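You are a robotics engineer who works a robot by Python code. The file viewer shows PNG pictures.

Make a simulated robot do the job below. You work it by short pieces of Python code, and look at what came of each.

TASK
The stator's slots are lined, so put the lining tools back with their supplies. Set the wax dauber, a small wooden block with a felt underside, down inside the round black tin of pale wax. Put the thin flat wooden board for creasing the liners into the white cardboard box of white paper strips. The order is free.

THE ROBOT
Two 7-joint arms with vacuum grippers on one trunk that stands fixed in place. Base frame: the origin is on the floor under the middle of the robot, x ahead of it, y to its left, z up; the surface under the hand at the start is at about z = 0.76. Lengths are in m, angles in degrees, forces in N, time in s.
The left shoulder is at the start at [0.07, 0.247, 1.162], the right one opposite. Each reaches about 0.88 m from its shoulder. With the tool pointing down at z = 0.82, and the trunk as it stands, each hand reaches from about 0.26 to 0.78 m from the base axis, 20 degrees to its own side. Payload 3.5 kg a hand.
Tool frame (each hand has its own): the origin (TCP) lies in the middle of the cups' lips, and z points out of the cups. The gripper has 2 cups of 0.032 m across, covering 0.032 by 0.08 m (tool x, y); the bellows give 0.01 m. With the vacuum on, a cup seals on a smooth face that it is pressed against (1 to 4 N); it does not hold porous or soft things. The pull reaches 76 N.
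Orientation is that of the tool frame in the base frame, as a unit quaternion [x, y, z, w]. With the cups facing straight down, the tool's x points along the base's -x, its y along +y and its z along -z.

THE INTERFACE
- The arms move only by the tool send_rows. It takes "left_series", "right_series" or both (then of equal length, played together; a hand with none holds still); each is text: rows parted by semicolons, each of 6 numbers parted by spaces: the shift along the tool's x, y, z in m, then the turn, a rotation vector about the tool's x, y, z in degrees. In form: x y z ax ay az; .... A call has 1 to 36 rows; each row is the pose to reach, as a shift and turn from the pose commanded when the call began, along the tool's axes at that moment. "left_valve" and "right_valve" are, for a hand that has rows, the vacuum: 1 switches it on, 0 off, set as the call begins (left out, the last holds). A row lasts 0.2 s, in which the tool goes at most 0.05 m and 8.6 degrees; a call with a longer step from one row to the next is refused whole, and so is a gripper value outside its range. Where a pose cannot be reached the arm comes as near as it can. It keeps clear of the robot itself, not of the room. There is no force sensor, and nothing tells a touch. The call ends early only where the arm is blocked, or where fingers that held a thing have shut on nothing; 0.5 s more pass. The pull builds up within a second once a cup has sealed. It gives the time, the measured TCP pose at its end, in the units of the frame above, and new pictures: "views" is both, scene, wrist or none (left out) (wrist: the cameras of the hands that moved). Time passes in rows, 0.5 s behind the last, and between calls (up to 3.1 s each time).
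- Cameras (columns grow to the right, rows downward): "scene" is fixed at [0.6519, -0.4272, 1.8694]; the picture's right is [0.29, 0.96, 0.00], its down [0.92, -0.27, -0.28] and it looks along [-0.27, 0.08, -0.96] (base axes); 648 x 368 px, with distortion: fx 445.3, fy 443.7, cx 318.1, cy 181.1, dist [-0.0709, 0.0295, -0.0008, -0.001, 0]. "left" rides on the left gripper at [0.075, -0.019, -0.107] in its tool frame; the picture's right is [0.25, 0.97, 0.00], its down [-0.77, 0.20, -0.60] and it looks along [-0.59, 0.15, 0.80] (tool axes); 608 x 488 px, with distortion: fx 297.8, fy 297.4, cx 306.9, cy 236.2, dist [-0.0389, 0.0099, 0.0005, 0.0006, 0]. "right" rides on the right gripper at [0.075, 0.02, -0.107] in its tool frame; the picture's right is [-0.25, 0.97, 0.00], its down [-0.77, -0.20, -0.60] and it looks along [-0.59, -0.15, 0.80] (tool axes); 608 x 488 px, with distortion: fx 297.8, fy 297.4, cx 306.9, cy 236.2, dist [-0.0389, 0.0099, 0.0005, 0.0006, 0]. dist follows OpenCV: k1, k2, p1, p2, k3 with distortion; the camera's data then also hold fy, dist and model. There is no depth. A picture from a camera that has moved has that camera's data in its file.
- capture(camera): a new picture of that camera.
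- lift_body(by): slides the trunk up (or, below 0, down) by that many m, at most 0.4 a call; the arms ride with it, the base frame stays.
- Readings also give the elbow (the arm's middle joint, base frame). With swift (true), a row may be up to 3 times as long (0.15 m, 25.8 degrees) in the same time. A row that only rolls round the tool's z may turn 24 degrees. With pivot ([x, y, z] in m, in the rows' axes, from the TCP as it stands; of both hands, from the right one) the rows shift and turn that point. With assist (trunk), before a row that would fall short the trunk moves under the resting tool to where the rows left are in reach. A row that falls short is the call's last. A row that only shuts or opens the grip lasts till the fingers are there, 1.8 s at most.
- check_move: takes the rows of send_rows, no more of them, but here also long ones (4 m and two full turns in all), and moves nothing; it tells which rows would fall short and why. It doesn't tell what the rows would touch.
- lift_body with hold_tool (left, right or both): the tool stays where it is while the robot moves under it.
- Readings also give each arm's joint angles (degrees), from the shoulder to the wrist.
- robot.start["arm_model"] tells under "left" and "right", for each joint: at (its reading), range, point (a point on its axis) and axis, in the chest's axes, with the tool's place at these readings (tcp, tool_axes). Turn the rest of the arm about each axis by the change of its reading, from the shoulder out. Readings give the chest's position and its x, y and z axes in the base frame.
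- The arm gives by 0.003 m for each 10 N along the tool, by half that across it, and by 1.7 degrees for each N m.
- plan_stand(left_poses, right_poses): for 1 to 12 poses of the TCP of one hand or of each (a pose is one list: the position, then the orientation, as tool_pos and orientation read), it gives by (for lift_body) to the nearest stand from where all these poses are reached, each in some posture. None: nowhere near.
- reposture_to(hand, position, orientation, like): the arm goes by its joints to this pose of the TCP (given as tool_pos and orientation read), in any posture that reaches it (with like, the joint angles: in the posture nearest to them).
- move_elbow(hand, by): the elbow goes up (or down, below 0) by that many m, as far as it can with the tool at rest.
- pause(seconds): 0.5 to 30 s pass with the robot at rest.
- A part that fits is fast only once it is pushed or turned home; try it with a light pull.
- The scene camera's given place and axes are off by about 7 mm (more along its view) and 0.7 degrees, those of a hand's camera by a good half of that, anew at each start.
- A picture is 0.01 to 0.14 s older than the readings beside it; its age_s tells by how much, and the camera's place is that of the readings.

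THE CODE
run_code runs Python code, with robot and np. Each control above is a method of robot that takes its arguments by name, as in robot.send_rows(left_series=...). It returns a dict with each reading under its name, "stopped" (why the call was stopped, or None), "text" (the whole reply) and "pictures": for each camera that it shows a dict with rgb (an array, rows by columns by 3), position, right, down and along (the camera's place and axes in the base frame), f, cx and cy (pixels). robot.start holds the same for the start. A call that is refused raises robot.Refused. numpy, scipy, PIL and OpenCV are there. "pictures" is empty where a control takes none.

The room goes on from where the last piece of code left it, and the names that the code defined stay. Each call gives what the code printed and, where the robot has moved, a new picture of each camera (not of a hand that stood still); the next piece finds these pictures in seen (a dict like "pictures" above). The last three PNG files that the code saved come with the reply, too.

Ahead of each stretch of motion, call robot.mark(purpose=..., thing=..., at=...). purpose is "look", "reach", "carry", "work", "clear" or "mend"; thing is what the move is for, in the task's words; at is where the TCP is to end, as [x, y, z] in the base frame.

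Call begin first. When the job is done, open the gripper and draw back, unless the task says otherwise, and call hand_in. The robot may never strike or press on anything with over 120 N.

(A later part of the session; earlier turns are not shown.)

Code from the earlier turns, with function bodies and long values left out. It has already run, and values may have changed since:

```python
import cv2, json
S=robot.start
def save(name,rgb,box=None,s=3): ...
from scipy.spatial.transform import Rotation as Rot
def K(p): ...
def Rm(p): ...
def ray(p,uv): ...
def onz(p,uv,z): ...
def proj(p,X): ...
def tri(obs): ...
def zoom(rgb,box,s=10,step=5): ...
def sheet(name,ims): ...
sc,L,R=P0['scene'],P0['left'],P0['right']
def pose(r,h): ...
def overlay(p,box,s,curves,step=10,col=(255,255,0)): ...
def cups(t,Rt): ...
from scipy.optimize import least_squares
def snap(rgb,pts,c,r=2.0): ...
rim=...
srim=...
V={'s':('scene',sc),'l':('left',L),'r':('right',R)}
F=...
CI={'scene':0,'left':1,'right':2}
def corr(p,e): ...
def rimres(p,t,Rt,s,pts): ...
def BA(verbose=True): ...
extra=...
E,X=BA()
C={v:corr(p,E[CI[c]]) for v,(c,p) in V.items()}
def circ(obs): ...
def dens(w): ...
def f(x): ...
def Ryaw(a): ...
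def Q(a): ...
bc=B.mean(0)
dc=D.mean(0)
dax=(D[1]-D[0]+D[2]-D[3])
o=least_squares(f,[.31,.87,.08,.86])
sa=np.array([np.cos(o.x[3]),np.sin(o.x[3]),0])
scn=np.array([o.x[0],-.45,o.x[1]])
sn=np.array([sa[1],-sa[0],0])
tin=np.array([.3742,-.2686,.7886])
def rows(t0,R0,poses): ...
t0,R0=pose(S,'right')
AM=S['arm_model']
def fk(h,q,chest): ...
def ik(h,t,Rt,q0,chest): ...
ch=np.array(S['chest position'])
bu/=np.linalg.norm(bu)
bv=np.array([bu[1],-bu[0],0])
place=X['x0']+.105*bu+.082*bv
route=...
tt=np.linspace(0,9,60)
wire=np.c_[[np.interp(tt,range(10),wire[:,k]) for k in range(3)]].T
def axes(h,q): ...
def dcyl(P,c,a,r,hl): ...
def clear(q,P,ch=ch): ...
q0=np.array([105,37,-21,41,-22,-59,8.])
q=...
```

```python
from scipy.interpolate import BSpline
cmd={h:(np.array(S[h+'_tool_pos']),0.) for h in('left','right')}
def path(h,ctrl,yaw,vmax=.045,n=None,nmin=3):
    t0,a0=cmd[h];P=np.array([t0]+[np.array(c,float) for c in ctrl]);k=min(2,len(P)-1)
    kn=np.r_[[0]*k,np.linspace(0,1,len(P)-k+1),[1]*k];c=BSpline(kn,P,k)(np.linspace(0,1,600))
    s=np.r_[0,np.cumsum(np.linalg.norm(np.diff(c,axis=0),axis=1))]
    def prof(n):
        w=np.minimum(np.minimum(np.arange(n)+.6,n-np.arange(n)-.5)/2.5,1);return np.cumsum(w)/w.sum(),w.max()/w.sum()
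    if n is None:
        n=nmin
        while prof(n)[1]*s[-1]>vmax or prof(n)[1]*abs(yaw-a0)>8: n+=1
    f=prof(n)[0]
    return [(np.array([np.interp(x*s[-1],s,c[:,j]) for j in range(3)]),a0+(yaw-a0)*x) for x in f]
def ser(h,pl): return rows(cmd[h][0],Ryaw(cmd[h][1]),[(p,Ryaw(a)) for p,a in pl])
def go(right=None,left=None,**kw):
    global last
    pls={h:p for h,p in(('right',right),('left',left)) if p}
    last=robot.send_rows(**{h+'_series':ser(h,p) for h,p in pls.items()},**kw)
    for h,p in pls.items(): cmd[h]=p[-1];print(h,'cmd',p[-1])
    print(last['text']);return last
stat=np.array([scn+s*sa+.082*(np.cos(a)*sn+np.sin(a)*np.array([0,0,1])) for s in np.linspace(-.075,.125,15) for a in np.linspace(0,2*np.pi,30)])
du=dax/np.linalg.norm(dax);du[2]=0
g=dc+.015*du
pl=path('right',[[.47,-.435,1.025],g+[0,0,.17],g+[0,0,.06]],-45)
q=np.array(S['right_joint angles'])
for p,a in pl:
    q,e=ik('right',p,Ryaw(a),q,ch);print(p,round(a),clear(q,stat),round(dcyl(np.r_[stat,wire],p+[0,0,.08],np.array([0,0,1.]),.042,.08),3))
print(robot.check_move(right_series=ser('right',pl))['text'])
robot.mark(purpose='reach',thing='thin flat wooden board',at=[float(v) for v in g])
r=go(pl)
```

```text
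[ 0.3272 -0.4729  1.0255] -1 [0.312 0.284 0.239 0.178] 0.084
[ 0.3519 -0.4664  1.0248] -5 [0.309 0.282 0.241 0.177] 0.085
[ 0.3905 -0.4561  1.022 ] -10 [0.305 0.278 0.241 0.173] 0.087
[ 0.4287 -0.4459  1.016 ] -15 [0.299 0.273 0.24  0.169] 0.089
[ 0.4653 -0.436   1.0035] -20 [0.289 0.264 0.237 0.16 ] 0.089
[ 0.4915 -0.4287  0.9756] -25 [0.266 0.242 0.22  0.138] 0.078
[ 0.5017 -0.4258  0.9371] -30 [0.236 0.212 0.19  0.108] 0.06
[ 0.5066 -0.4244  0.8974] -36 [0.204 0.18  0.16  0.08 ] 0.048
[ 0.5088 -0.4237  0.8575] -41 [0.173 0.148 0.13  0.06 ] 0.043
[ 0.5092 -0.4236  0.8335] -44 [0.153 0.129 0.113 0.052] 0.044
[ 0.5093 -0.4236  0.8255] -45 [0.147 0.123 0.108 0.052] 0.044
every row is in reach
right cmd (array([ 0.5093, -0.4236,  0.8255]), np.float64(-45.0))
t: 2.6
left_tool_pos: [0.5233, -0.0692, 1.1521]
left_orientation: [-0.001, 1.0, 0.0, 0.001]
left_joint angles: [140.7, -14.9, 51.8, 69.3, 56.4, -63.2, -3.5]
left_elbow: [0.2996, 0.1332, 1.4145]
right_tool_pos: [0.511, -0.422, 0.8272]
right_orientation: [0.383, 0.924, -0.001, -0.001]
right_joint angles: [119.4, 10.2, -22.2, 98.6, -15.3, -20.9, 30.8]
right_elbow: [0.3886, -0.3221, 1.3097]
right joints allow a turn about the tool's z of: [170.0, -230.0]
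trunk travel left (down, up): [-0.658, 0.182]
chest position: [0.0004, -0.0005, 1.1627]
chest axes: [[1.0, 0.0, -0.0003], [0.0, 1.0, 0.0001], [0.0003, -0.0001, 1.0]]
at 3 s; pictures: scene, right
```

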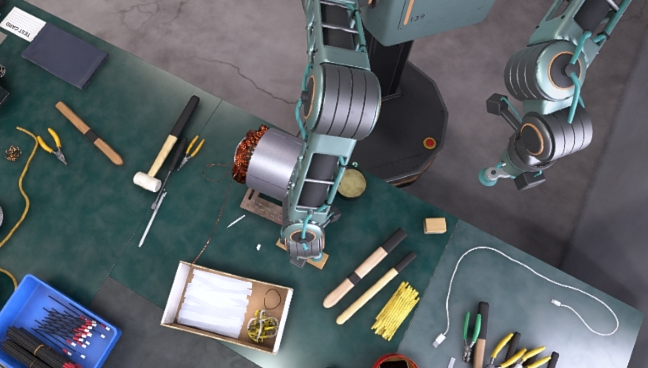

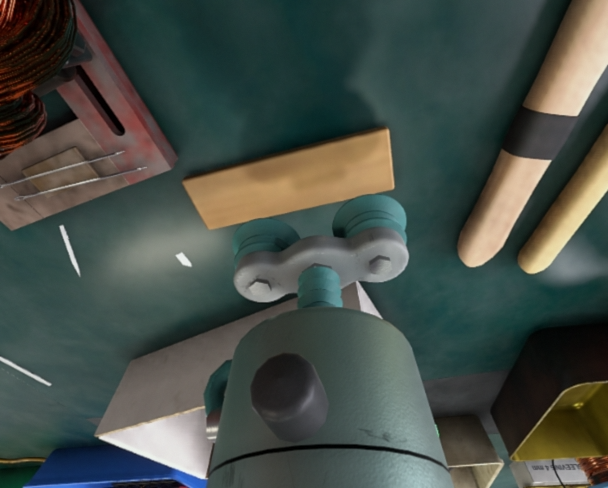

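```python
R1=seen['right'];S1=seen['scene'];r1=r
print({a:b for a,b in R1.items() if a!='rgb'})
for rr,pp in((S,R),(r1,R1)):
    t,Rt=pose(rr,'right');print(Rt.T@(pp['position']-t),(Rt.T@Rm(pp)).T.ravel())
c1=corr(R1,E[2])
sheet('a.png',[overlay(c1,(170,115,410,275),6,[[X[n] for n in('d0','d1','d2','d3','w2')]])])
sheet('b.png',[overlay(c1,(0,0,608,488),2,[[X[n] for n in X]],50)])
sheet('c.png',[overlay(c1,(45,215,100,285),8,[[X[n] for n in X]]),overlay(c1,(80,410,130,455),8,[[X[n] for n in X]]),overlay(c1,(530,100,595,175),8,[[X[n] for n in X]])])
```

```text
{'position': array([ 0.4728, -0.3554,  0.9343]), 'right': array([ 0.8639,  0.5038, -0.0029]), 'down': array([ 0.4034, -0.6885,  0.6028]), 'along': array([ 0.3017, -0.5218, -0.7979]), 'f': 297.8, 'cx': 306.9, 'cy': 236.2, 'fy': 297.4, 'dist': array([-0.0389,  0.0099,  0.0005,  0.0006,  0.    ]), 'model': 'radial', 'age_s': 0.034}
[ 0.0732  0.0207 -0.1072] [-0.2532  0.9674 -0.0011 -0.7701 -0.2022 -0.6049 -0.5855 -0.1523  0.7962]
[ 0.0742  0.0198 -0.1071] [-0.2542  0.9672  0.0001 -0.7715 -0.2028 -0.6031 -0.5832 -0.1533  0.7977]
Traceback (most recent call last):
  File "code13", line 8, in <module>
    sheet('b.png',[overlay(c1,(0,0,608,488),2,[[X[n] for n in X]],50)])
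                   ~~~~~~~^^^^^^^^^^^^^^^^^^^^^^^^^^^^^^^^^^^^^^^^^^^
  File "code5", line 8, in overlay
    cv2.circle(im,(int(round((u-box[0]+.5)*s+30)),int(round((v-box[1]+.5)*s+20))),1,col,-1)
    ~~~~~~~~~~^^^^^^^^^^^^^^^^^^^^^^^^^^^^^^^^^^^^^^^^^^^^^^^^^^^^^^^^^^^^^^^^^^^^^^^^^^^^^
cv2.error: OpenCV(4.12.0) :-1: error: (-5:Bad argument) in function 'circle'
> Overload resolution failed:
>  - Can't parse 'center'. Sequence item with index 0 has a wrong type
>  - Can't parse 'center'. Sequence item with index 0 has a wrong type
at 3 s; pictures: a.png
```

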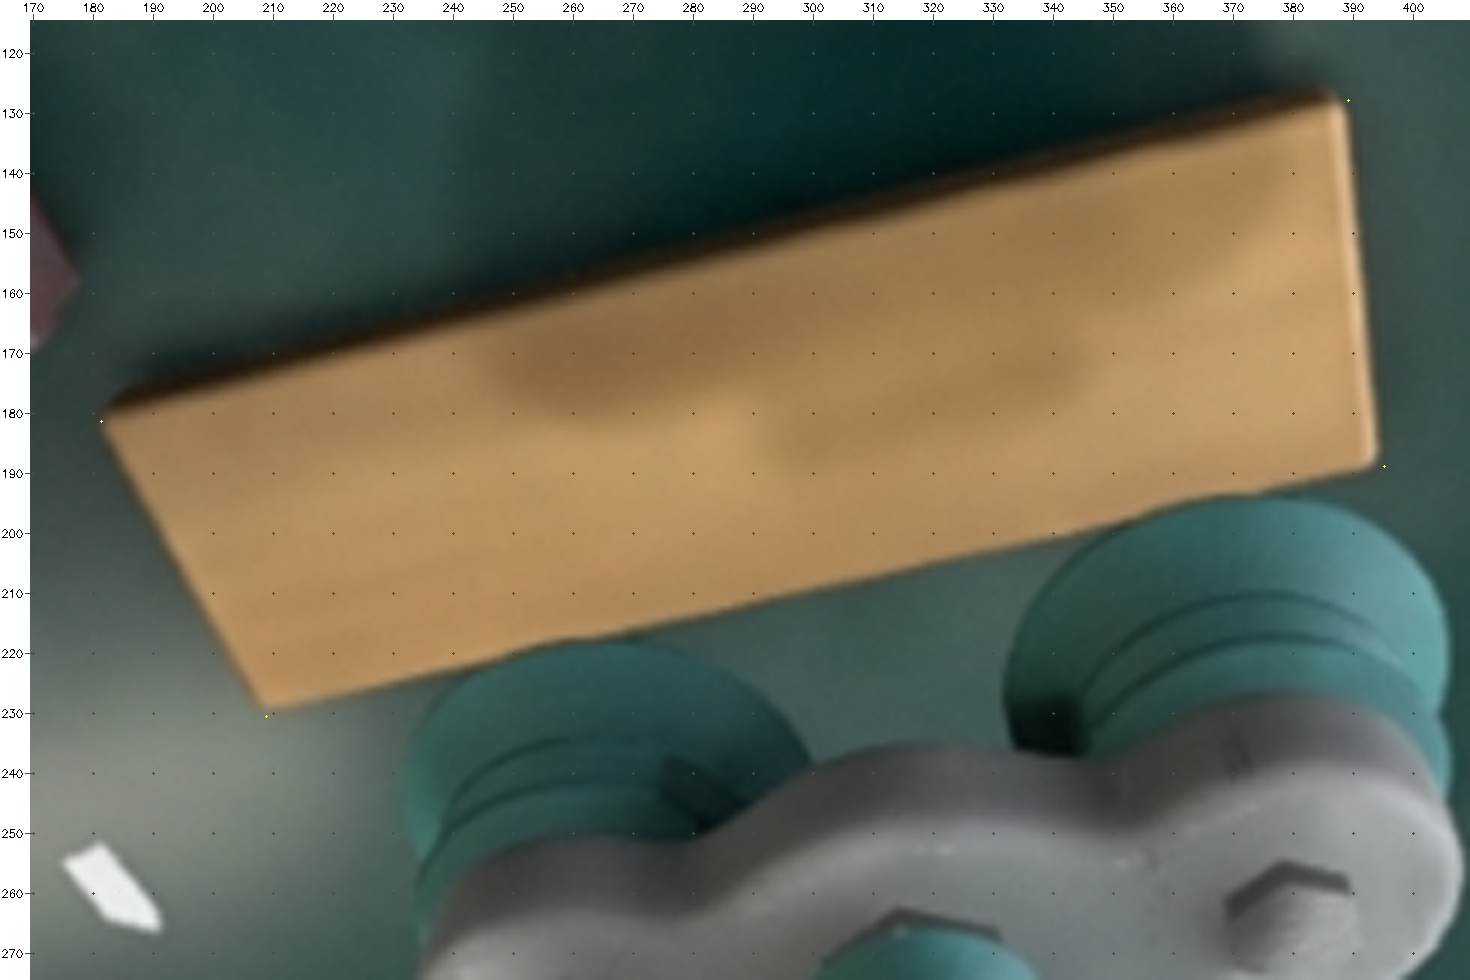

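```python
def overlay(p,box,s,curves,step=10,col=(255,255,0)):
    im=zoom(p['rgb'],box,s,step)
    for c in curves:
        c=np.atleast_2d(c);c=c[(c-p['position'])@p['along']>.03]
        if len(c)==0: continue
        for u,v in proj(p,c):
            if abs(u)<2000 and abs(v)<2000: cv2.circle(im,(int(round((u-box[0]+.5)*s+30)),int(round((v-box[1]+.5)*s+20))),2,col,-1)
    return im
def orth(M): return Rot.from_matrix(M).as_matrix()
MT={'right':(np.array([.0747,.0199,-.1071]),orth((pose(S,'right')[1].T@Rm(R)+pose(r1,'right')[1].T@Rm(R1))/2)),
    'left':(np.array([.0749,-.019,-.1072]),orth(pose(S,'left')[1].T@Rm(L)))}
RD={'l':S,'r':S,'r1':r1};V['r1']=('right',R1)
for n,uv in dict(d0=(181.3,181),d1=(388.7,127.7),d2=(394.5,188.7),d3=(208.3,229.7),w2=(183,259)).items(): F[n]['r1']=uv
def toolest(v):
    h,p=V[v];t,Rt=pose(RD[v],h);R2=orth(Rm(p))@MT[h][1].T;t2=p['position']-R2@MT[h][0]
    return .4*t+.6*t2,orth(.3*Rt+.7*R2)
def camat(h,p,t,Rt,e):
    q=dict(p);q['position']=t+Rt@MT[h][0];q['right'],q['down'],q['along']=(Rt@MT[h][1]).T;return corr(q,e)
def BA(show=None):
    names=list(F);X0=[tri([(V[v][1],uv) for v,uv in F[n].items()])[0] for n in names]
    wv=[v for v in V if V[v][0]!='scene'];T0={v:toolest(v) for v in wv};k=18+6*len(wv)
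    def un(x):
        E=x[:18].reshape(3,6);N=x[18:k].reshape(-1,6);X=dict(zip(names,x[k:].reshape(-1,3)))
        T={v:(T0[v][0]+n[:3],T0[v][1]@Rot.from_rotvec(n[3:]).as_matrix()) for v,n in zip(wv,N)}
        C={v:(corr(p,E[0]) if c=='scene' else camat(c,p,*T[v],E[CI[c]])) for v,(c,p) in V.items()}
        return E,N,X,T,C
    def res(x,det=False):
        E,N,X,T,C=un(x);r=[]
        for v in V:
            ns=[n for n in names if v in F[n]]
            if ns:
                e=proj(C[v],[X[n] for n in ns])-np.array([F[n][v] for n in ns]);r+=list((e/.45).ravel())
                if det: print(v,{n:np.round(k,1).tolist() for n,k in zip(ns,e) if abs(k).max()>.6})
        for (h,s),pts in rim.items(): r+=list(np.array(rimres(C[h[0]],*T[h[0]],s,pts))/.6)
        for (h,s),pts in srim.items(): r+=list(np.array(rimres(C['s'],*T[h[0]],s,pts))/.7)
        r+=list(E[0]/np.array([.005,.005,.008,.008,.008,.008]))
        for j in(1,2): r+=list(E[j]/np.array([.0035,.0035,.005,.006,.006,.006]))
        r+=list((N/np.array([.0005]*3+[.0012]*3)).ravel())
        for f in extra: r+=list(f(X,C))
        return np.array(r)
    o=least_squares(res,np.r_[np.zeros(k),np.ravel(X0)],loss='soft_l1',f_scale=2,x_scale=.003)
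    res(o.x,True);sd=np.sqrt(np.diag(np.linalg.inv(o.jac.T@o.jac)));E,N,X,T,C=un(o.x)
    print('cost',o.cost);print(E);print(N)
    for n,s in zip(names,sd[k:].reshape(-1,3)):
        if show is None or n[0] in show: print(n,X[n],s)
    return E,X,T,C
E,X,T,C=BA('bdwx')
t,Rt=T['r1'];print(t,Rot.from_matrix(Ryaw(-45).T@Rt).as_rotvec(degrees=True))
D=np.array([X['d%d'%i] for i in range(4)]);print((D-t)@Ryaw(-45))
```

```text
s {'x1': [-1.4, -0.0]}
l {'b0': [-0.7, 0.3]}
r {'b0': [0.6, -0.4], 'x1': [0.6, 0.1]}
r1 {}
cost 34.4929698227609
[[-0.0043 -0.0068 -0.0074 -0.0057 -0.0044  0.0031]
 [-0.0009 -0.      0.0016 -0.0008 -0.0004 -0.0074]
 [-0.0053 -0.0025 -0.0037  0.0037  0.0048  0.0012]]
[[ 0.0001 -0.0002 -0.0002 -0.0001 -0.0001  0.0002]
 [ 0.0001  0.      0.0001 -0.0002  0.     -0.0002]
 [-0.0001  0.0003  0.      0.      0.     -0.0002]]
b0 [ 0.5167 -0.1187  0.7899] [0.0009 0.0009 0.0017]
b1 [ 0.5288 -0.0705  0.7899] [0.0011 0.0009 0.0017]
b2 [ 0.5613 -0.0792  0.7899] [0.0011 0.0009 0.0017]
b3 [ 0.5486 -0.1264  0.79  ] [0.001  0.0008 0.0017]
d0 [ 0.4403 -0.4661  0.766 ] [0.0006 0.0008 0.0011]
d1 [ 0.5317 -0.3744  0.7661] [0.0007 0.0006 0.0012]
d2 [ 0.5598 -0.4027  0.766 ] [0.0008 0.0006 0.0012]
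d3 [ 0.4678 -0.4939  0.766 ] [0.0006 0.0009 0.0011]
w0 [ 0.3716 -0.5503  0.7592] [0.001  0.0011 0.0027]
w1 [ 0.3895 -0.6018  0.7585] [0.001  0.0012 0.0026]
w2 [ 0.4601 -0.537   0.7594] [0.0007 0.001  0.0013]
x0 [ 0.4521 -0.7161  0.8334] [0.001  0.0014 0.0016]
x3 [ 0.5811 -0.7905  0.8336] [0.0013 0.0016 0.0017]
x1 [ 0.588  -0.4816  0.8327] [0.0012 0.0011 0.0016]
[ 0.511  -0.422   0.8271] [0.1614 0.1167 0.037 ]
[[ 0.0188 -0.0812  0.0611]
 [ 0.019   0.0482  0.0611]
 [-0.0209  0.0482  0.0611]
 [-0.0203 -0.0813  0.0611]]
at 3 s; pictures: none, as the robot has not moved
```

```python
gp=cmd['right'][0]+Ryaw(-45)@[-.0008,0,.0655]
r=go(path('right',[gp],-45,n=5),right_valve=1)
```

```text
right cmd (array([ 0.5098, -0.4242,  0.76  ]), np.float64(-45.0))
t: 3.9
left_tool_pos: [0.5211, -0.0681, 1.1522]
left_orientation: [0.0, 1.0, -0.003, 0.002]
left_joint angles: [140.6, -14.8, 51.9, 69.4, 56.4, -63.1, -3.5]
left_elbow: [0.2993, 0.1332, 1.4113]
right_tool_pos: [0.5101, -0.4224, 0.7672]
right_orientation: [0.383, 0.924, -0.005, 0.001]
right_joint angles: [110.5, 11.7, -19.5, 93.1, -14.4, -17.1, 31.5]
right_elbow: [0.405, -0.3277, 1.2565]
right joints allow a turn about the tool's z of: [170.0, -230.0]
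trunk travel left (down, up): [-0.658, 0.182]
chest position: [-0.0025, 0.0005, 1.1626]
chest axes: [[1.0, 0.0, 0.0017], [0.0, 1.0, -0.0019], [-0.0017, 0.0019, 1.0]]
at 4 s; pictures: scene, right
```

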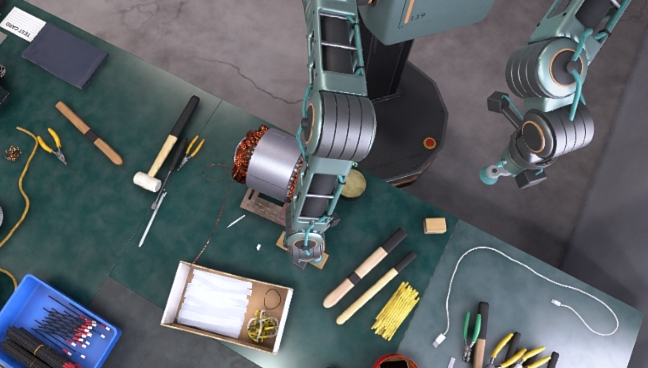

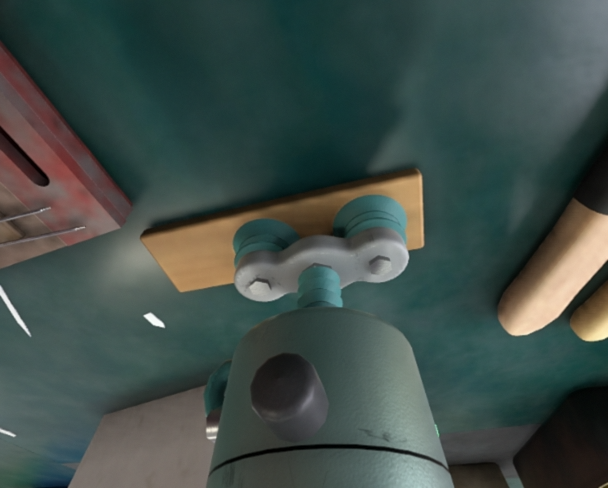

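```python
R2=seen['right'];r2=r
bu=(X['x1']-X['x0'])*[1,1,0];bu/=np.linalg.norm(bu);bv=np.array([bu[1],-bu[0],0])
off=np.array([.0017,.0015,.0016])
place=X['x0']+.145*bu+.058*bv;place[2]=.775
hov=place-off;hov[2]=.845
pl=path('right',[gp+[0,0,.10],[.55,-.54,.885],[hov[0],hov[1],.885],hov],-30,vmax=.04)
q=np.array(r['right_joint angles'])
for p,a in pl:
    q,e=ik('right',p,Ryaw(a),q,ch);print(p,round(a),round((p-X['x0'])@bv,3),clear(q,np.r_[stat,wire]))
print(robot.check_move(right_series=ser('right',pl+[(place,-30)]))['text'])
robot.mark(purpose='carry',thing='thin flat wooden board',at=[float(v) for v in place])
r=go(pl)
```

```text
[ 0.5099 -0.4243  0.7686] -45 -0.096 [0.103 0.081 0.075 0.042]
[ 0.5104 -0.4258  0.7914] -43 -0.095 [0.121 0.098 0.087 0.042]
[ 0.5131 -0.4335  0.8262] -42 -0.089 [0.149 0.127 0.113 0.046]
[ 0.5193 -0.4516  0.8562] -40 -0.074 [0.176 0.155 0.134 0.061]
[ 0.5297 -0.4814  0.8723] -38 -0.051 [0.193 0.165 0.126 0.083]
[ 0.541  -0.5147  0.8788] -37 -0.024 [0.179 0.15  0.114 0.105]
[ 0.552  -0.5485  0.8833] -35 0.002 [0.165 0.137 0.106 0.114]
[ 0.5623 -0.5828  0.885 ] -33 0.028 [0.15  0.124 0.103 0.092]
[ 0.5711 -0.6137  0.872 ] -31 0.052 [0.124 0.103 0.091 0.068]
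[ 0.5732 -0.6209  0.8522] -30 0.057 [0.104 0.085 0.075 0.06 ]
[ 0.5733 -0.6212  0.845 ] -30 0.057 [0.097 0.078 0.07  0.059]
every row is in reach
right cmd (array([ 0.5733, -0.6212,  0.845 ]), np.float64(-30.0))
t: 6.5
left_tool_pos: [0.5223, -0.0687, 1.1524]
left_orientation: [0.0, 1.0, -0.002, 0.001]
left_joint angles: [140.7, -14.9, 51.8, 69.3, 56.4, -63.2, -3.6]
left_elbow: [0.2981, 0.1324, 1.4112]
right_tool_pos: [0.5739, -0.6198, 0.845]
right_orientation: [0.259, 0.966, 0.002, 0.001]
right_joint angles: [106.5, 31.4, -24.5, 53.8, -23.5, -48.2, 11.7]
right_elbow: [0.3616, -0.4434, 1.2204]
right joints allow a turn about the tool's z of: [250.0, -230.0]
trunk travel left (down, up): [-0.658, 0.182]
chest position: [-0.0008, 0.0004, 1.1635]
chest axes: [[1.0, 0.0, 0.0], [0.0, 1.0, 0.0], [0.0, 0.0, 1.0]]
at 6 s; pictures: scene, right
```

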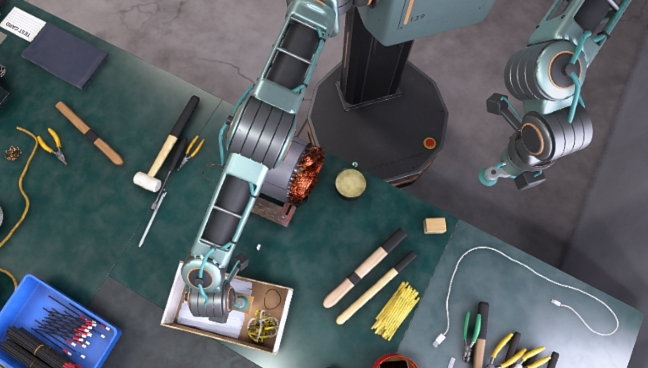

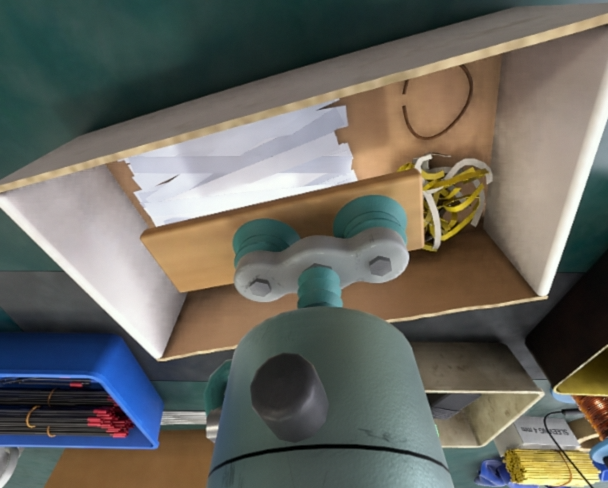

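```python
R3=seen['right'];r3=r;S3=seen['scene']
V['r3']=('right',R3);RD['r3']=r3
t,Rt=toolest('r3');c3=camat('right',R3,t,Rt,E[2]);print(t)
Dl=np.array([Rt.T@(onz(c3,uv,t[2])-t) for uv in[(140,236),(422,172),(424,247),(180,292)]]);print(Dl)
land=t+Dl@Rt.T;land[:,2]=.768
poly=lambda P:np.vstack([np.linspace(P[i],P[(i+1)%len(P)],15) for i in range(len(P))])
sheet('a.png',[overlay(c3,(90,50,510,300),3,[poly(land)],20)])
sheet('b.png',[zoom(R3['rgb'],(300,50,500,200),6,10),zoom(sc['rgb'],(235,275,290,325),9,5)])
for a,b in [((251.3,289.5),(345,105.5)),((250.7,295.3),(347.5,126)),((246.5,295),(335,131)),((248.3,299),(349,143))]: print(tri([(C['s'],a),(c3,b)]))
print('floor corner',tri([(C['r'],(183,294.5)),(c3,(187,293))]),tri([(C['s'],(173.3,321.5)),(c3,(187,293))]))
print('band',tri([(C['s'],(265.5,294.3)),(c3,(404,94))]),tri([(C['s'],(264,297.3)),(c3,(404,105))]))
print('rim',[((onz(c3,uv,.833)-X['x0'])@bv).round(4) for uv in[(100,163),(300,107),(500,51)]])
for uv in[(295,440),(295,410),(320,307)]:
    o,d=ray(c3,uv);o=Rt.T@(o-t);d=Rt.T@d;print([(o+d*s) for s in np.linspace(0,.1,101) if abs(np.hypot(*(o+d*s)[:2])-.032)<.0006][:1])
```

```text
[ 0.575  -0.6202  0.8446]
[[ 0.0208 -0.0781 -0.0003]
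 [ 0.0201  0.0479  0.0001]
 [-0.0195  0.0478  0.0002]
 [-0.0177 -0.079  -0.0002]]
(array([ 0.5593, -0.5791,  0.7737]), [np.float64(0.0002500446719216265), np.float64(0.00025004467192177976)])
(array([ 0.5717, -0.5859,  0.7654]), [np.float64(0.000903492929407445), np.float64(0.0009034929294074541)])
(array([ 0.5682, -0.5942,  0.7672]), [np.float64(0.00013506214038972114), np.float64(0.00013506214038972808)])
(array([ 0.5789, -0.5922,  0.7707]), [np.float64(0.00013319598474400375), np.float64(0.00013319598474402687)])
floor corner (array([ 0.5809, -0.7829,  0.7671]), [np.float64(0.003194279956245757), np.float64(0.003194279956245712)]) (array([ 0.5797, -0.7779,  0.7753]), [np.float64(5.691278803285146e-05), np.float64(5.6912788032979616e-05)])
band (array([ 0.58  , -0.5503,  0.7666]), [np.float64(0.0008613616992066463), np.float64(0.0008613616992064991)]) (array([ 0.5855, -0.5547,  0.7668]), [np.float64(0.00015018342175493544), np.float64(0.00015018342175482762)])
rim [np.float64(0.0046), np.float64(0.0051), np.float64(0.0042)]
[array([ 0.0318,  0.0016, -0.092 ])]
[array([ 0.0323,  0.0016, -0.0879])]
[array([ 0.0317,  0.0063, -0.0678])]
at 6 s; pictures: a.png, b.png
```

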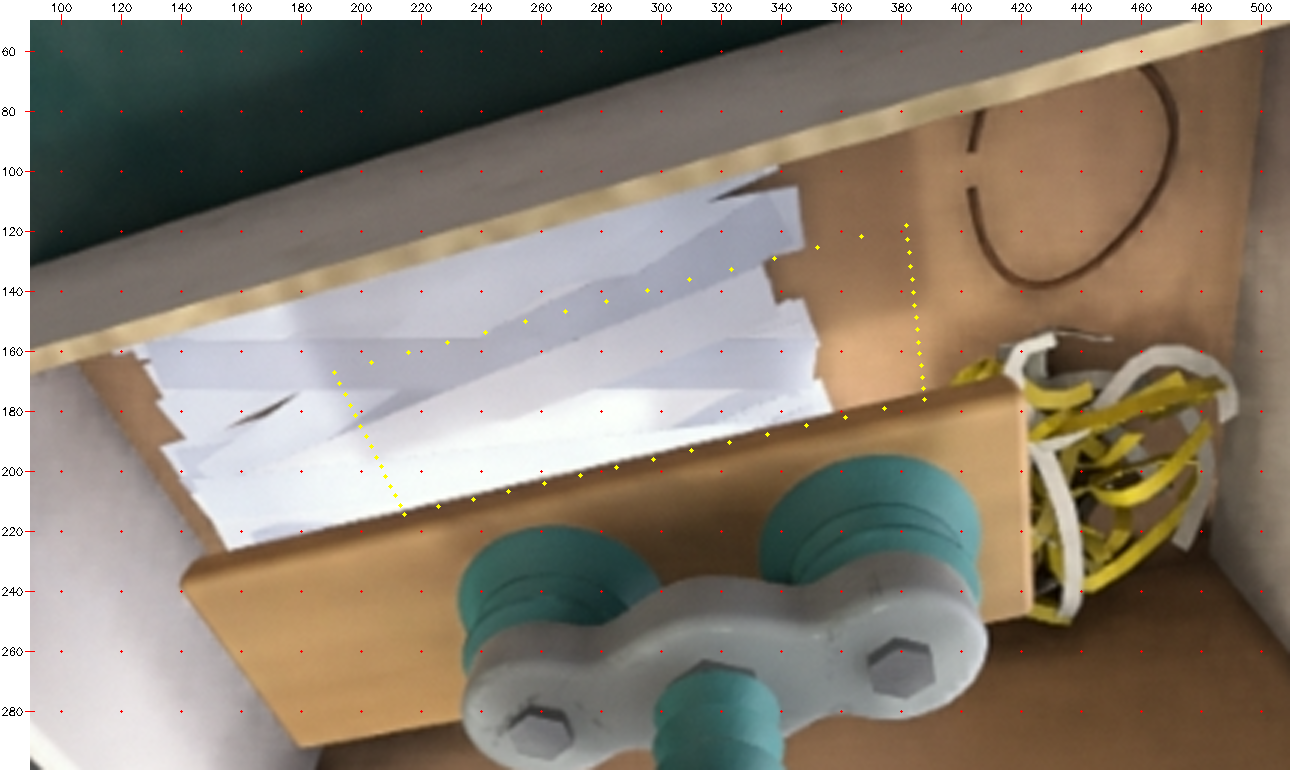

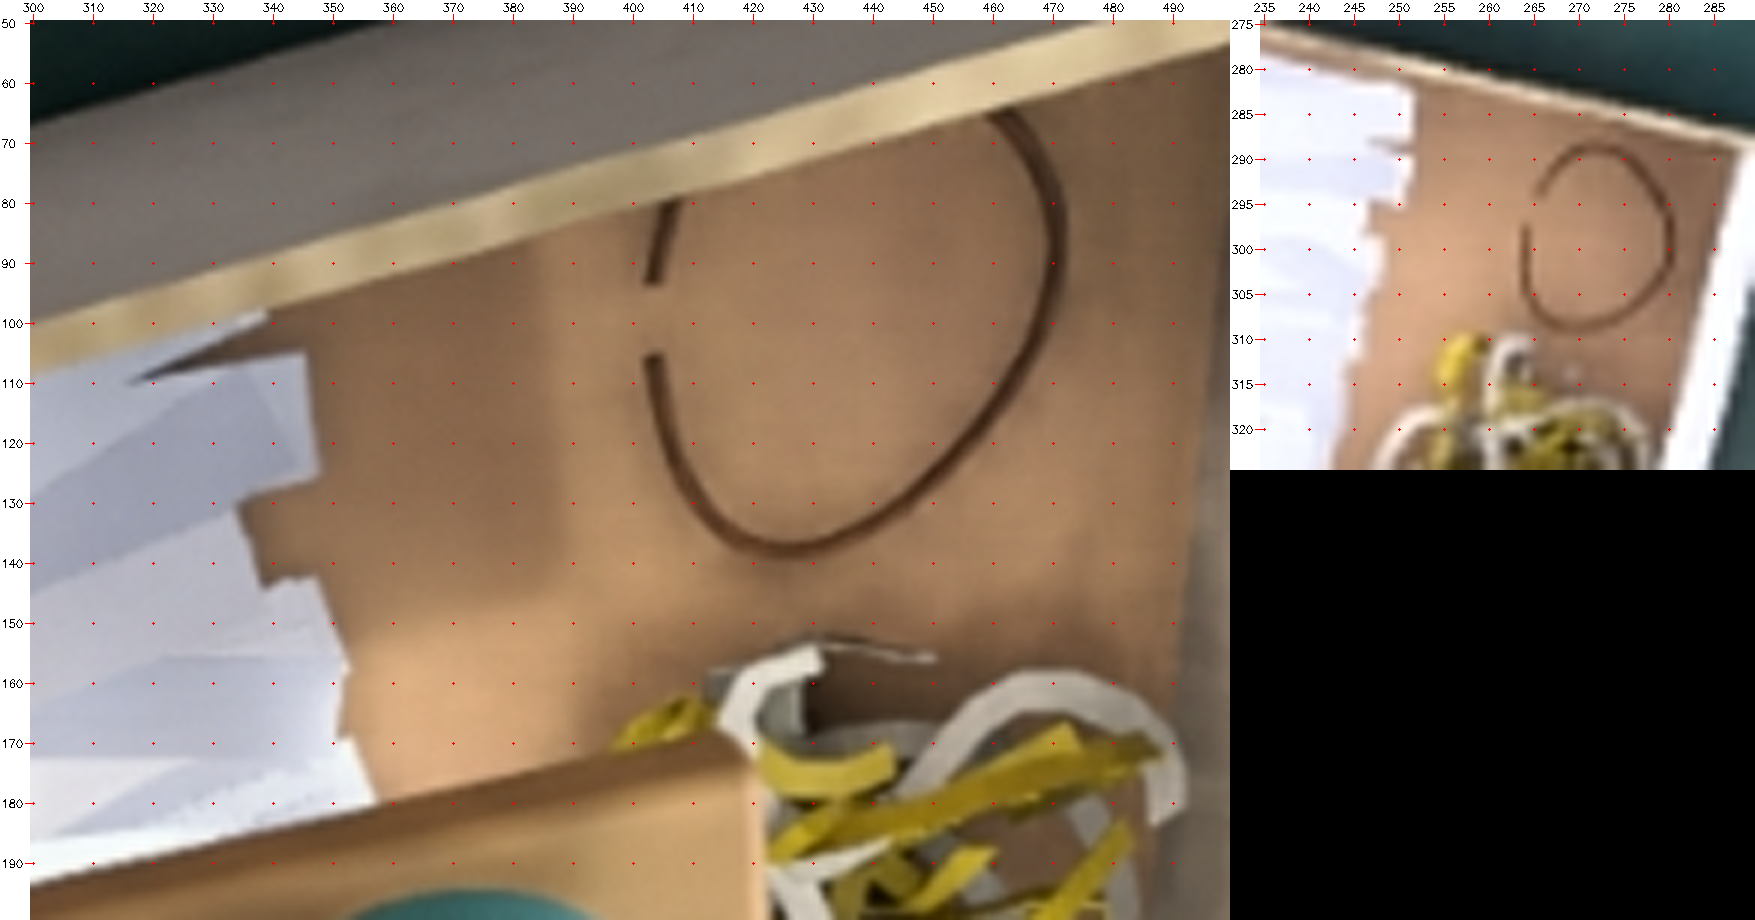

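```python
dn=hov-.003*bu;dn[2]=.7755
r=go(path('right',[dn],-30,n=6))
```

```text
right cmd (array([ 0.5718, -0.6238,  0.7755]), np.float64(-30.0))
t: 7.9
left_tool_pos: [0.5224, -0.0686, 1.1523]
left_orientation: [0.0, 1.0, -0.001, 0.0]
left_joint angles: [140.7, -14.9, 51.8, 69.3, 56.4, -63.2, -3.6]
left_elbow: [0.2981, 0.1324, 1.4112]
right_tool_pos: [0.5731, -0.6228, 0.7747]
right_orientation: [0.26, 0.966, 0.001, 0.001]
right_joint angles: [94.6, 33.8, -17.6, 44.8, -22.5, -46.8, 12.0]
right_elbow: [0.3643, -0.4512, 1.1563]
right joints allow a turn about the tool's z of: [230.0, -220.0]
trunk travel left (down, up): [-0.658, 0.182]
chest position: [-0.0007, 0.0006, 1.1635]
chest axes: [[1.0, 0.0, -0.0001], [0.0, 1.0, -0.0001], [0.0001, 0.0001, 1.0]]
at 8 s; pictures: scene, right
```

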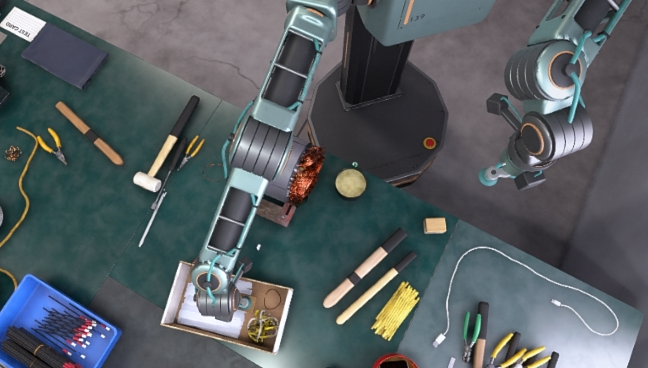

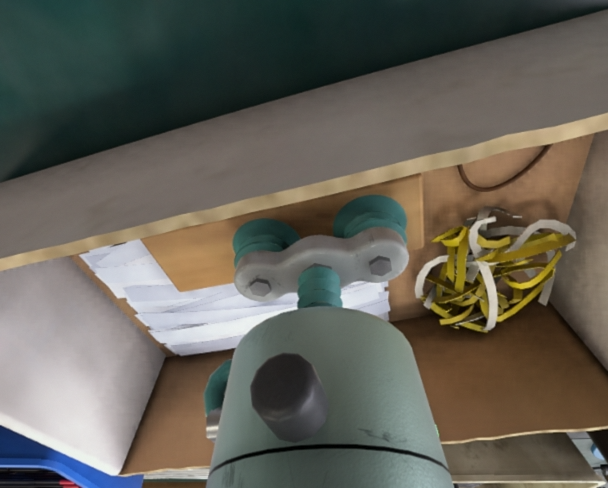

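```python
R4=seen['right'];r4=r
V['r4']=('right',R4);RD['r4']=r4
t,Rt=toolest('r4');c4=camat('right',R4,t,Rt,E[2]);print(t)
sheet('a.png',[zoom(R3['rgb'],(105,145,205,240),8,10),zoom(R4['rgb'],(65,230,205,365),6,10)])
sheet('b.png',[zoom(R3['rgb'],(390,55,500,190),7,10),zoom(R4['rgb'],(420,135,580,260),6,10)])
```

```text
[ 0.5723 -0.6228  0.7739]
at 8 s; pictures: a.png, b.png
```

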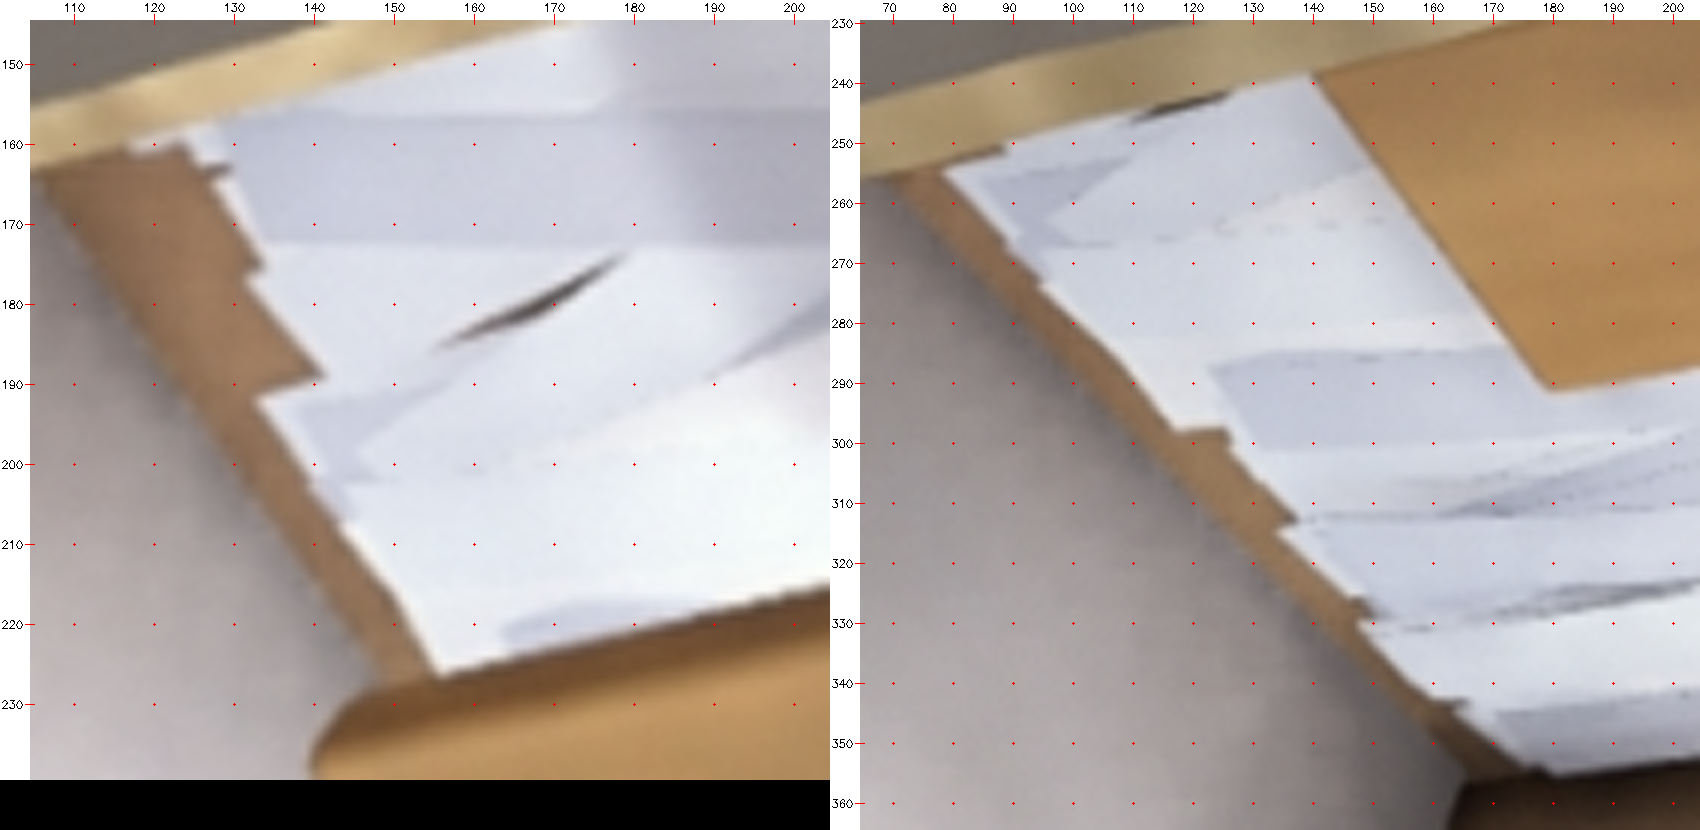

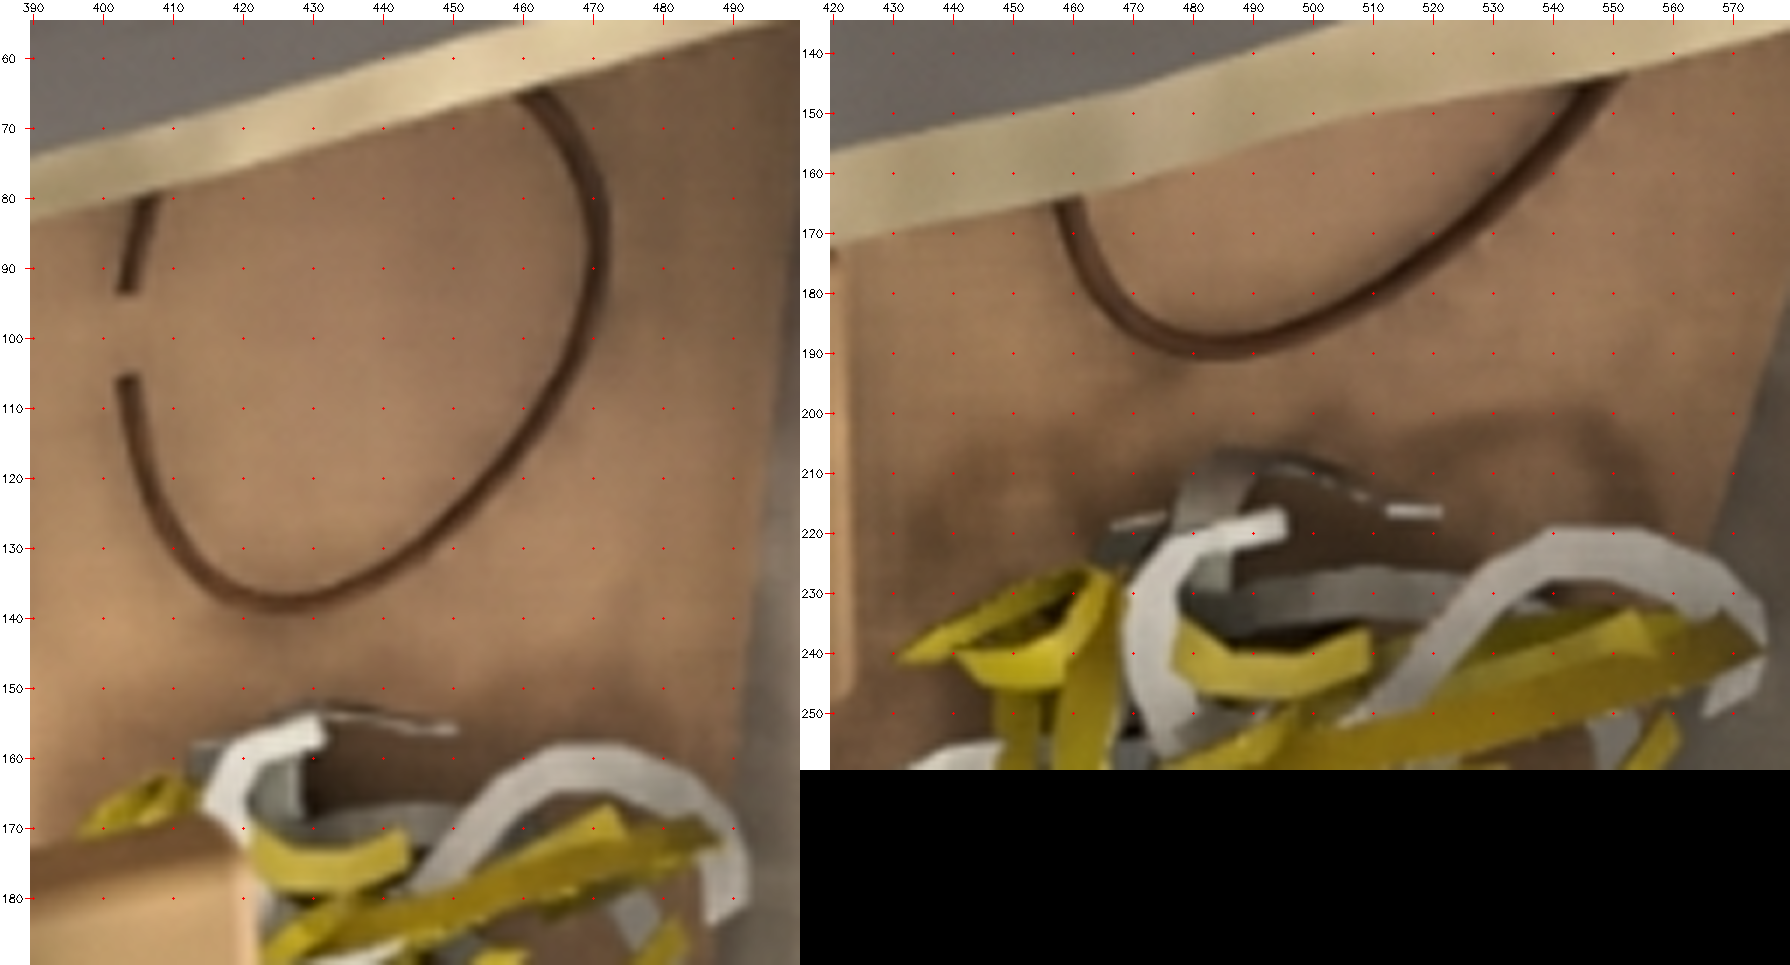

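```python
for a,b in [((132.5,191.7),(77.8,254.5)),((145,198.3),(95.5,262.7)),((143,207.5),(94.3,273.7)),((163,220.5),(122.5,287.7)),((450.5,155.8),(521.3,216.4)),((426,137.8),(484,189))]: print(tri([(c3,a),(c4,b)]))
# board thickness from its side face
t3,Rt3=toolest('r3')
for uv in[(200,216.3),(200,222.5)]:
    o,d=ray(c3,uv);o=Rt3.T@(o-t3);d=Rt3.T@d;print(o+d*(.0205-o[0])/d[0])
```

```text
(array([ 0.4979, -0.7273,  0.7626]), [np.float64(0.00048712122761459555), np.float64(0.0004871212276145115)])
(array([ 0.5071, -0.7253,  0.7633]), [np.float64(0.00044427618156576607), np.float64(0.0004442761815657302)])
(array([ 0.5099, -0.733 ,  0.7641]), [np.float64(0.00037842081327719556), np.float64(0.0003784208132771116)])
(array([ 0.5264, -0.7341,  0.763 ]), [np.float64(0.0005279025460121778), np.float64(0.0005279025460121779)])
(array([ 0.6295, -0.5509,  0.7734]), [np.float64(0.0001303392541839676), np.float64(0.00013033925418423617)])
(array([ 0.6151, -0.5554,  0.7609]), [np.float64(1.224594671737721e-05), np.float64(1.2245946717361515e-05)])
[ 0.0205 -0.0496  0.0055]
[ 0.0205 -0.0478 -0.0002]
at 8 s; pictures: none, as the robot has not moved
```

```python
dn=dn-[0,0,.0045]
r=go(path('right',[dn],-30,n=2))
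```

```text
right cmd (array([ 0.5718, -0.6238,  0.771 ]), np.float64(-30.0))
t: 8.6
left_tool_pos: [0.5219, -0.0684, 1.1514]
left_orientation: [0.0, 1.0, -0.001, 0.0]
left_joint angles: [140.7, -14.9, 51.8, 69.3, 56.4, -63.2, -3.6]
left_elbow: [0.2981, 0.1324, 1.4112]
right_tool_pos: [0.5723, -0.6229, 0.7729]
right_orientation: [0.26, 0.966, -0.002, 0.002]
right_joint angles: [94.2, 33.6, -17.5, 44.4, -22.2, -46.8, 12.1]
right_elbow: [0.3631, -0.4544, 1.1555]
right joints allow a turn about the tool's z of: [230.0, -220.0]
trunk travel left (down, up): [-0.658, 0.182]
chest position: [-0.0006, 0.0001, 1.1634]
chest axes: [[1.0, 0.0, 0.0003], [0.0, 1.0, -0.0006], [-0.0003, 0.0006, 1.0]]
at 9 s; pictures: scene
```

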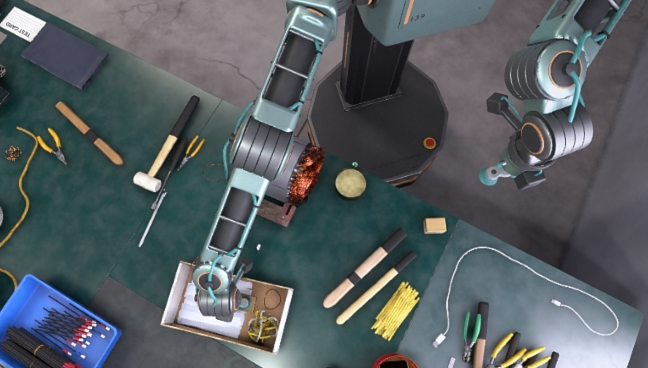

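```python
up=dn+[0,0,.085]+.012*bu
robot.mark(purpose='clear',thing='thin flat wooden board',at=[float(v) for v in up])
r=go([cmd['right']],right_valve=0)
r=go(path('right',[dn+[0,0,.05],up],-30,n=4))
```

```text
right cmd (array([ 0.5718, -0.6238,  0.771 ]), np.float64(-30.0))
t: 9.7
left_tool_pos: [0.5221, -0.0687, 1.1531]
left_orientation: [0.0, 1.0, -0.001, 0.0]
left_joint angles: [140.7, -14.9, 51.8, 69.3, 56.4, -63.2, -3.6]
left_elbow: [0.2981, 0.1324, 1.4112]
right_tool_pos: [0.5725, -0.6241, 0.7711]
right_orientation: [0.259, 0.966, -0.001, 0.002]
right_joint angles: [93.9, 33.8, -17.2, 44.2, -22.4, -46.8, 12.0]
right_elbow: [0.3637, -0.4508, 1.155]
right joints allow a turn about the tool's z of: [230.0, -220.0]
trunk travel left (down, up): [-0.658, 0.182]
chest position: [0.0002, -0.0006, 1.1624]
chest axes: [[1.0, 0.0, 0.0002], [0.0, 1.0, -0.0001], [-0.0002, 0.0001, 1.0]]
right cmd (array([ 0.5778, -0.6134,  0.856 ]), np.float64(-30.0))
t: 10.9
left_tool_pos: [0.5224, -0.0691, 1.1529]
left_orientation: [0.0, 1.0, 0.0, 0.0]
left_joint angles: [140.7, -14.9, 51.8, 69.3, 56.4, -63.3, -3.6]
left_elbow: [0.2981, 0.1324, 1.4112]
right_tool_pos: [0.5782, -0.6132, 0.8568]
right_orientation: [0.259, 0.966, 0.0, 0.002]
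right_joint angles: [108.6, 30.3, -24.8, 55.8, -22.3, -48.3, 11.2]
right_elbow: [0.3657, -0.4397, 1.231]
right joints allow a turn about the tool's z of: [250.0, -240.0]
trunk travel left (down, up): [-0.658, 0.182]
chest position: [0.0005, -0.001, 1.1624]
chest axes: [[1.0, 0.0, -0.0002], [0.0, 1.0, 0.0003], [0.0002, -0.0003, 1.0]]
at 11 s; pictures: scene, right
```

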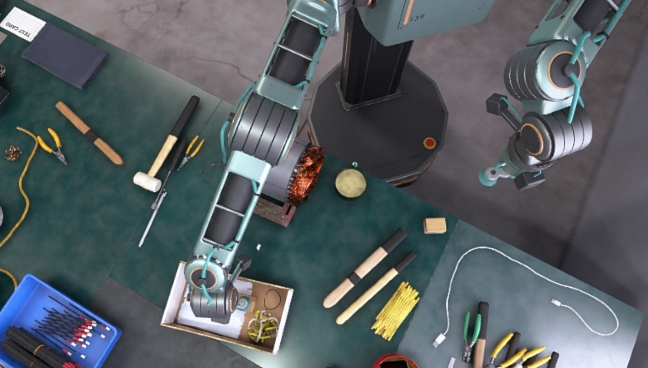

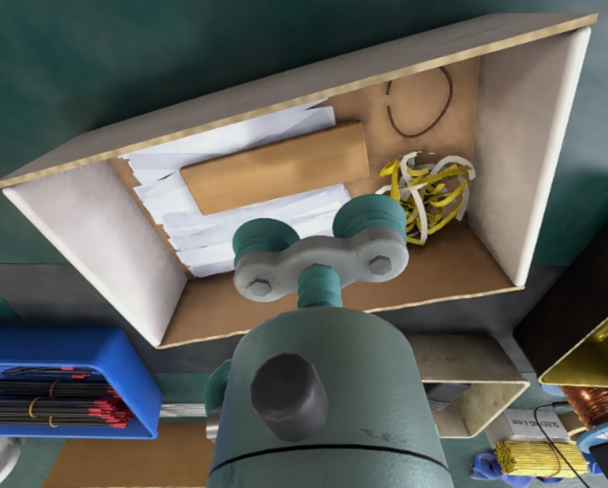

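```python
B=np.array([X['b%d'%i] for i in range(4)]);bc=B.mean(0)
ya=-14.6;off=np.array([.001,.0008,.001])
gb=bc+Ryaw(ya)@[0,.024,0]
hv=gb-off+[0,0,.04]
pr=path('right',[[.578,-.585,.888],[.565,-.35,.89],[hv[0],hv[1]-.01,.885],hv],ya,vmax=.047)
pl=path('left',[[.46,.16,1.152]],0,n=10);pl=pl+[pl[-1]]*(len(pr)-len(pl))
q=np.array(r['right_joint angles'])
for p,a in pr:
    q,e=ik('right',p,Ryaw(a),q,ch);print(p,round(a),round((p-X['x0'])@bv,3),clear(q,np.r_[stat,wire]))
ck=robot.check_move(right_series=ser('right',pr+[(gb,ya)]),left_series=ser('left',pl+[pl[-1]]))['text'];print(ck)
if 'every row is in reach' in ck:
    robot.mark(purpose='reach',thing='wax dauber',at=[float(v) for v in gb])
    r=go(pr,pl)
```

```text
[ 0.5777 -0.6054  0.8632] -30 0.053 [0.12  0.099 0.09  0.074]
[ 0.577  -0.5797  0.8756] -29 0.04 [0.143 0.119 0.105 0.094]
[ 0.5751 -0.536   0.8849] -28 0.016 [0.172 0.147 0.126 0.127]
[ 0.5728 -0.4914  0.8884] -27 -0.008 [0.199 0.174 0.151 0.121]
[ 0.5703 -0.4467  0.8891] -25 -0.033 [0.213 0.198 0.179 0.11 ]
[ 0.5676 -0.402   0.8893] -24 -0.058 [0.21  0.193 0.19  0.111]
[ 0.5647 -0.3573  0.8892] -23 -0.083 [0.212 0.192 0.186 0.124]
[ 0.5616 -0.3126  0.8889] -22 -0.108 [0.218 0.198 0.187 0.145]
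[ 0.5583 -0.2679  0.8883] -20 -0.133 [0.229 0.208 0.196 0.171]
[ 0.5549 -0.2233  0.8876] -19 -0.158 [0.244 0.224 0.213 0.2  ]
[ 0.5513 -0.1787  0.8853] -18 -0.184 [0.261 0.242 0.235 0.231]
[ 0.5479 -0.1347  0.8777] -17 -0.209 [0.278 0.26  0.259 0.262]
[ 0.5449 -0.0945  0.8588] -16 -0.231 [0.291 0.275 0.279 0.289]
[ 0.544  -0.0786  0.8376] -15 -0.24 [0.292 0.276 0.285 0.298]
[ 0.5439 -0.0763  0.8289] -15 -0.241 [0.29  0.274 0.285 0.298]
every row is in reach
right cmd (array([ 0.5439, -0.0763,  0.8289]), np.float64(-14.6))
left cmd (array([0.46 , 0.16 , 1.152]), np.float64(0.0))
t: 14.4
left_tool_pos: [0.4601, 0.1602, 1.1508]
left_orientation: [0.0, 1.0, -0.001, 0.0]
left_joint angles: [151.8, 20.7, 49.6, 109.0, 59.2, -49.2, -8.9]
left_elbow: [0.2522, 0.3501, 1.4549]
right_tool_pos: [0.5436, -0.0746, 0.8296]
right_orientation: [0.129, 0.992, 0.0, 0.0]
right_joint angles: [118.8, -12.6, 16.7, 92.2, 9.6, -25.9, 29.6]
right_elbow: [0.3894, -0.1589, 1.304]
left joints allow a turn about the tool's z of: [180.0, -180.0]
right joints allow a turn about the tool's z of: [170.0, -50.0]
trunk travel left (down, up): [-0.658, 0.182]
chest position: [0.0007, -0.0001, 1.1615]
chest axes: [[1.0, 0.0, 0.0], [0.0, 1.0, -0.0003], [0.0, 0.0003, 1.0]]
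at 14 s; pictures: scene, right, left
```

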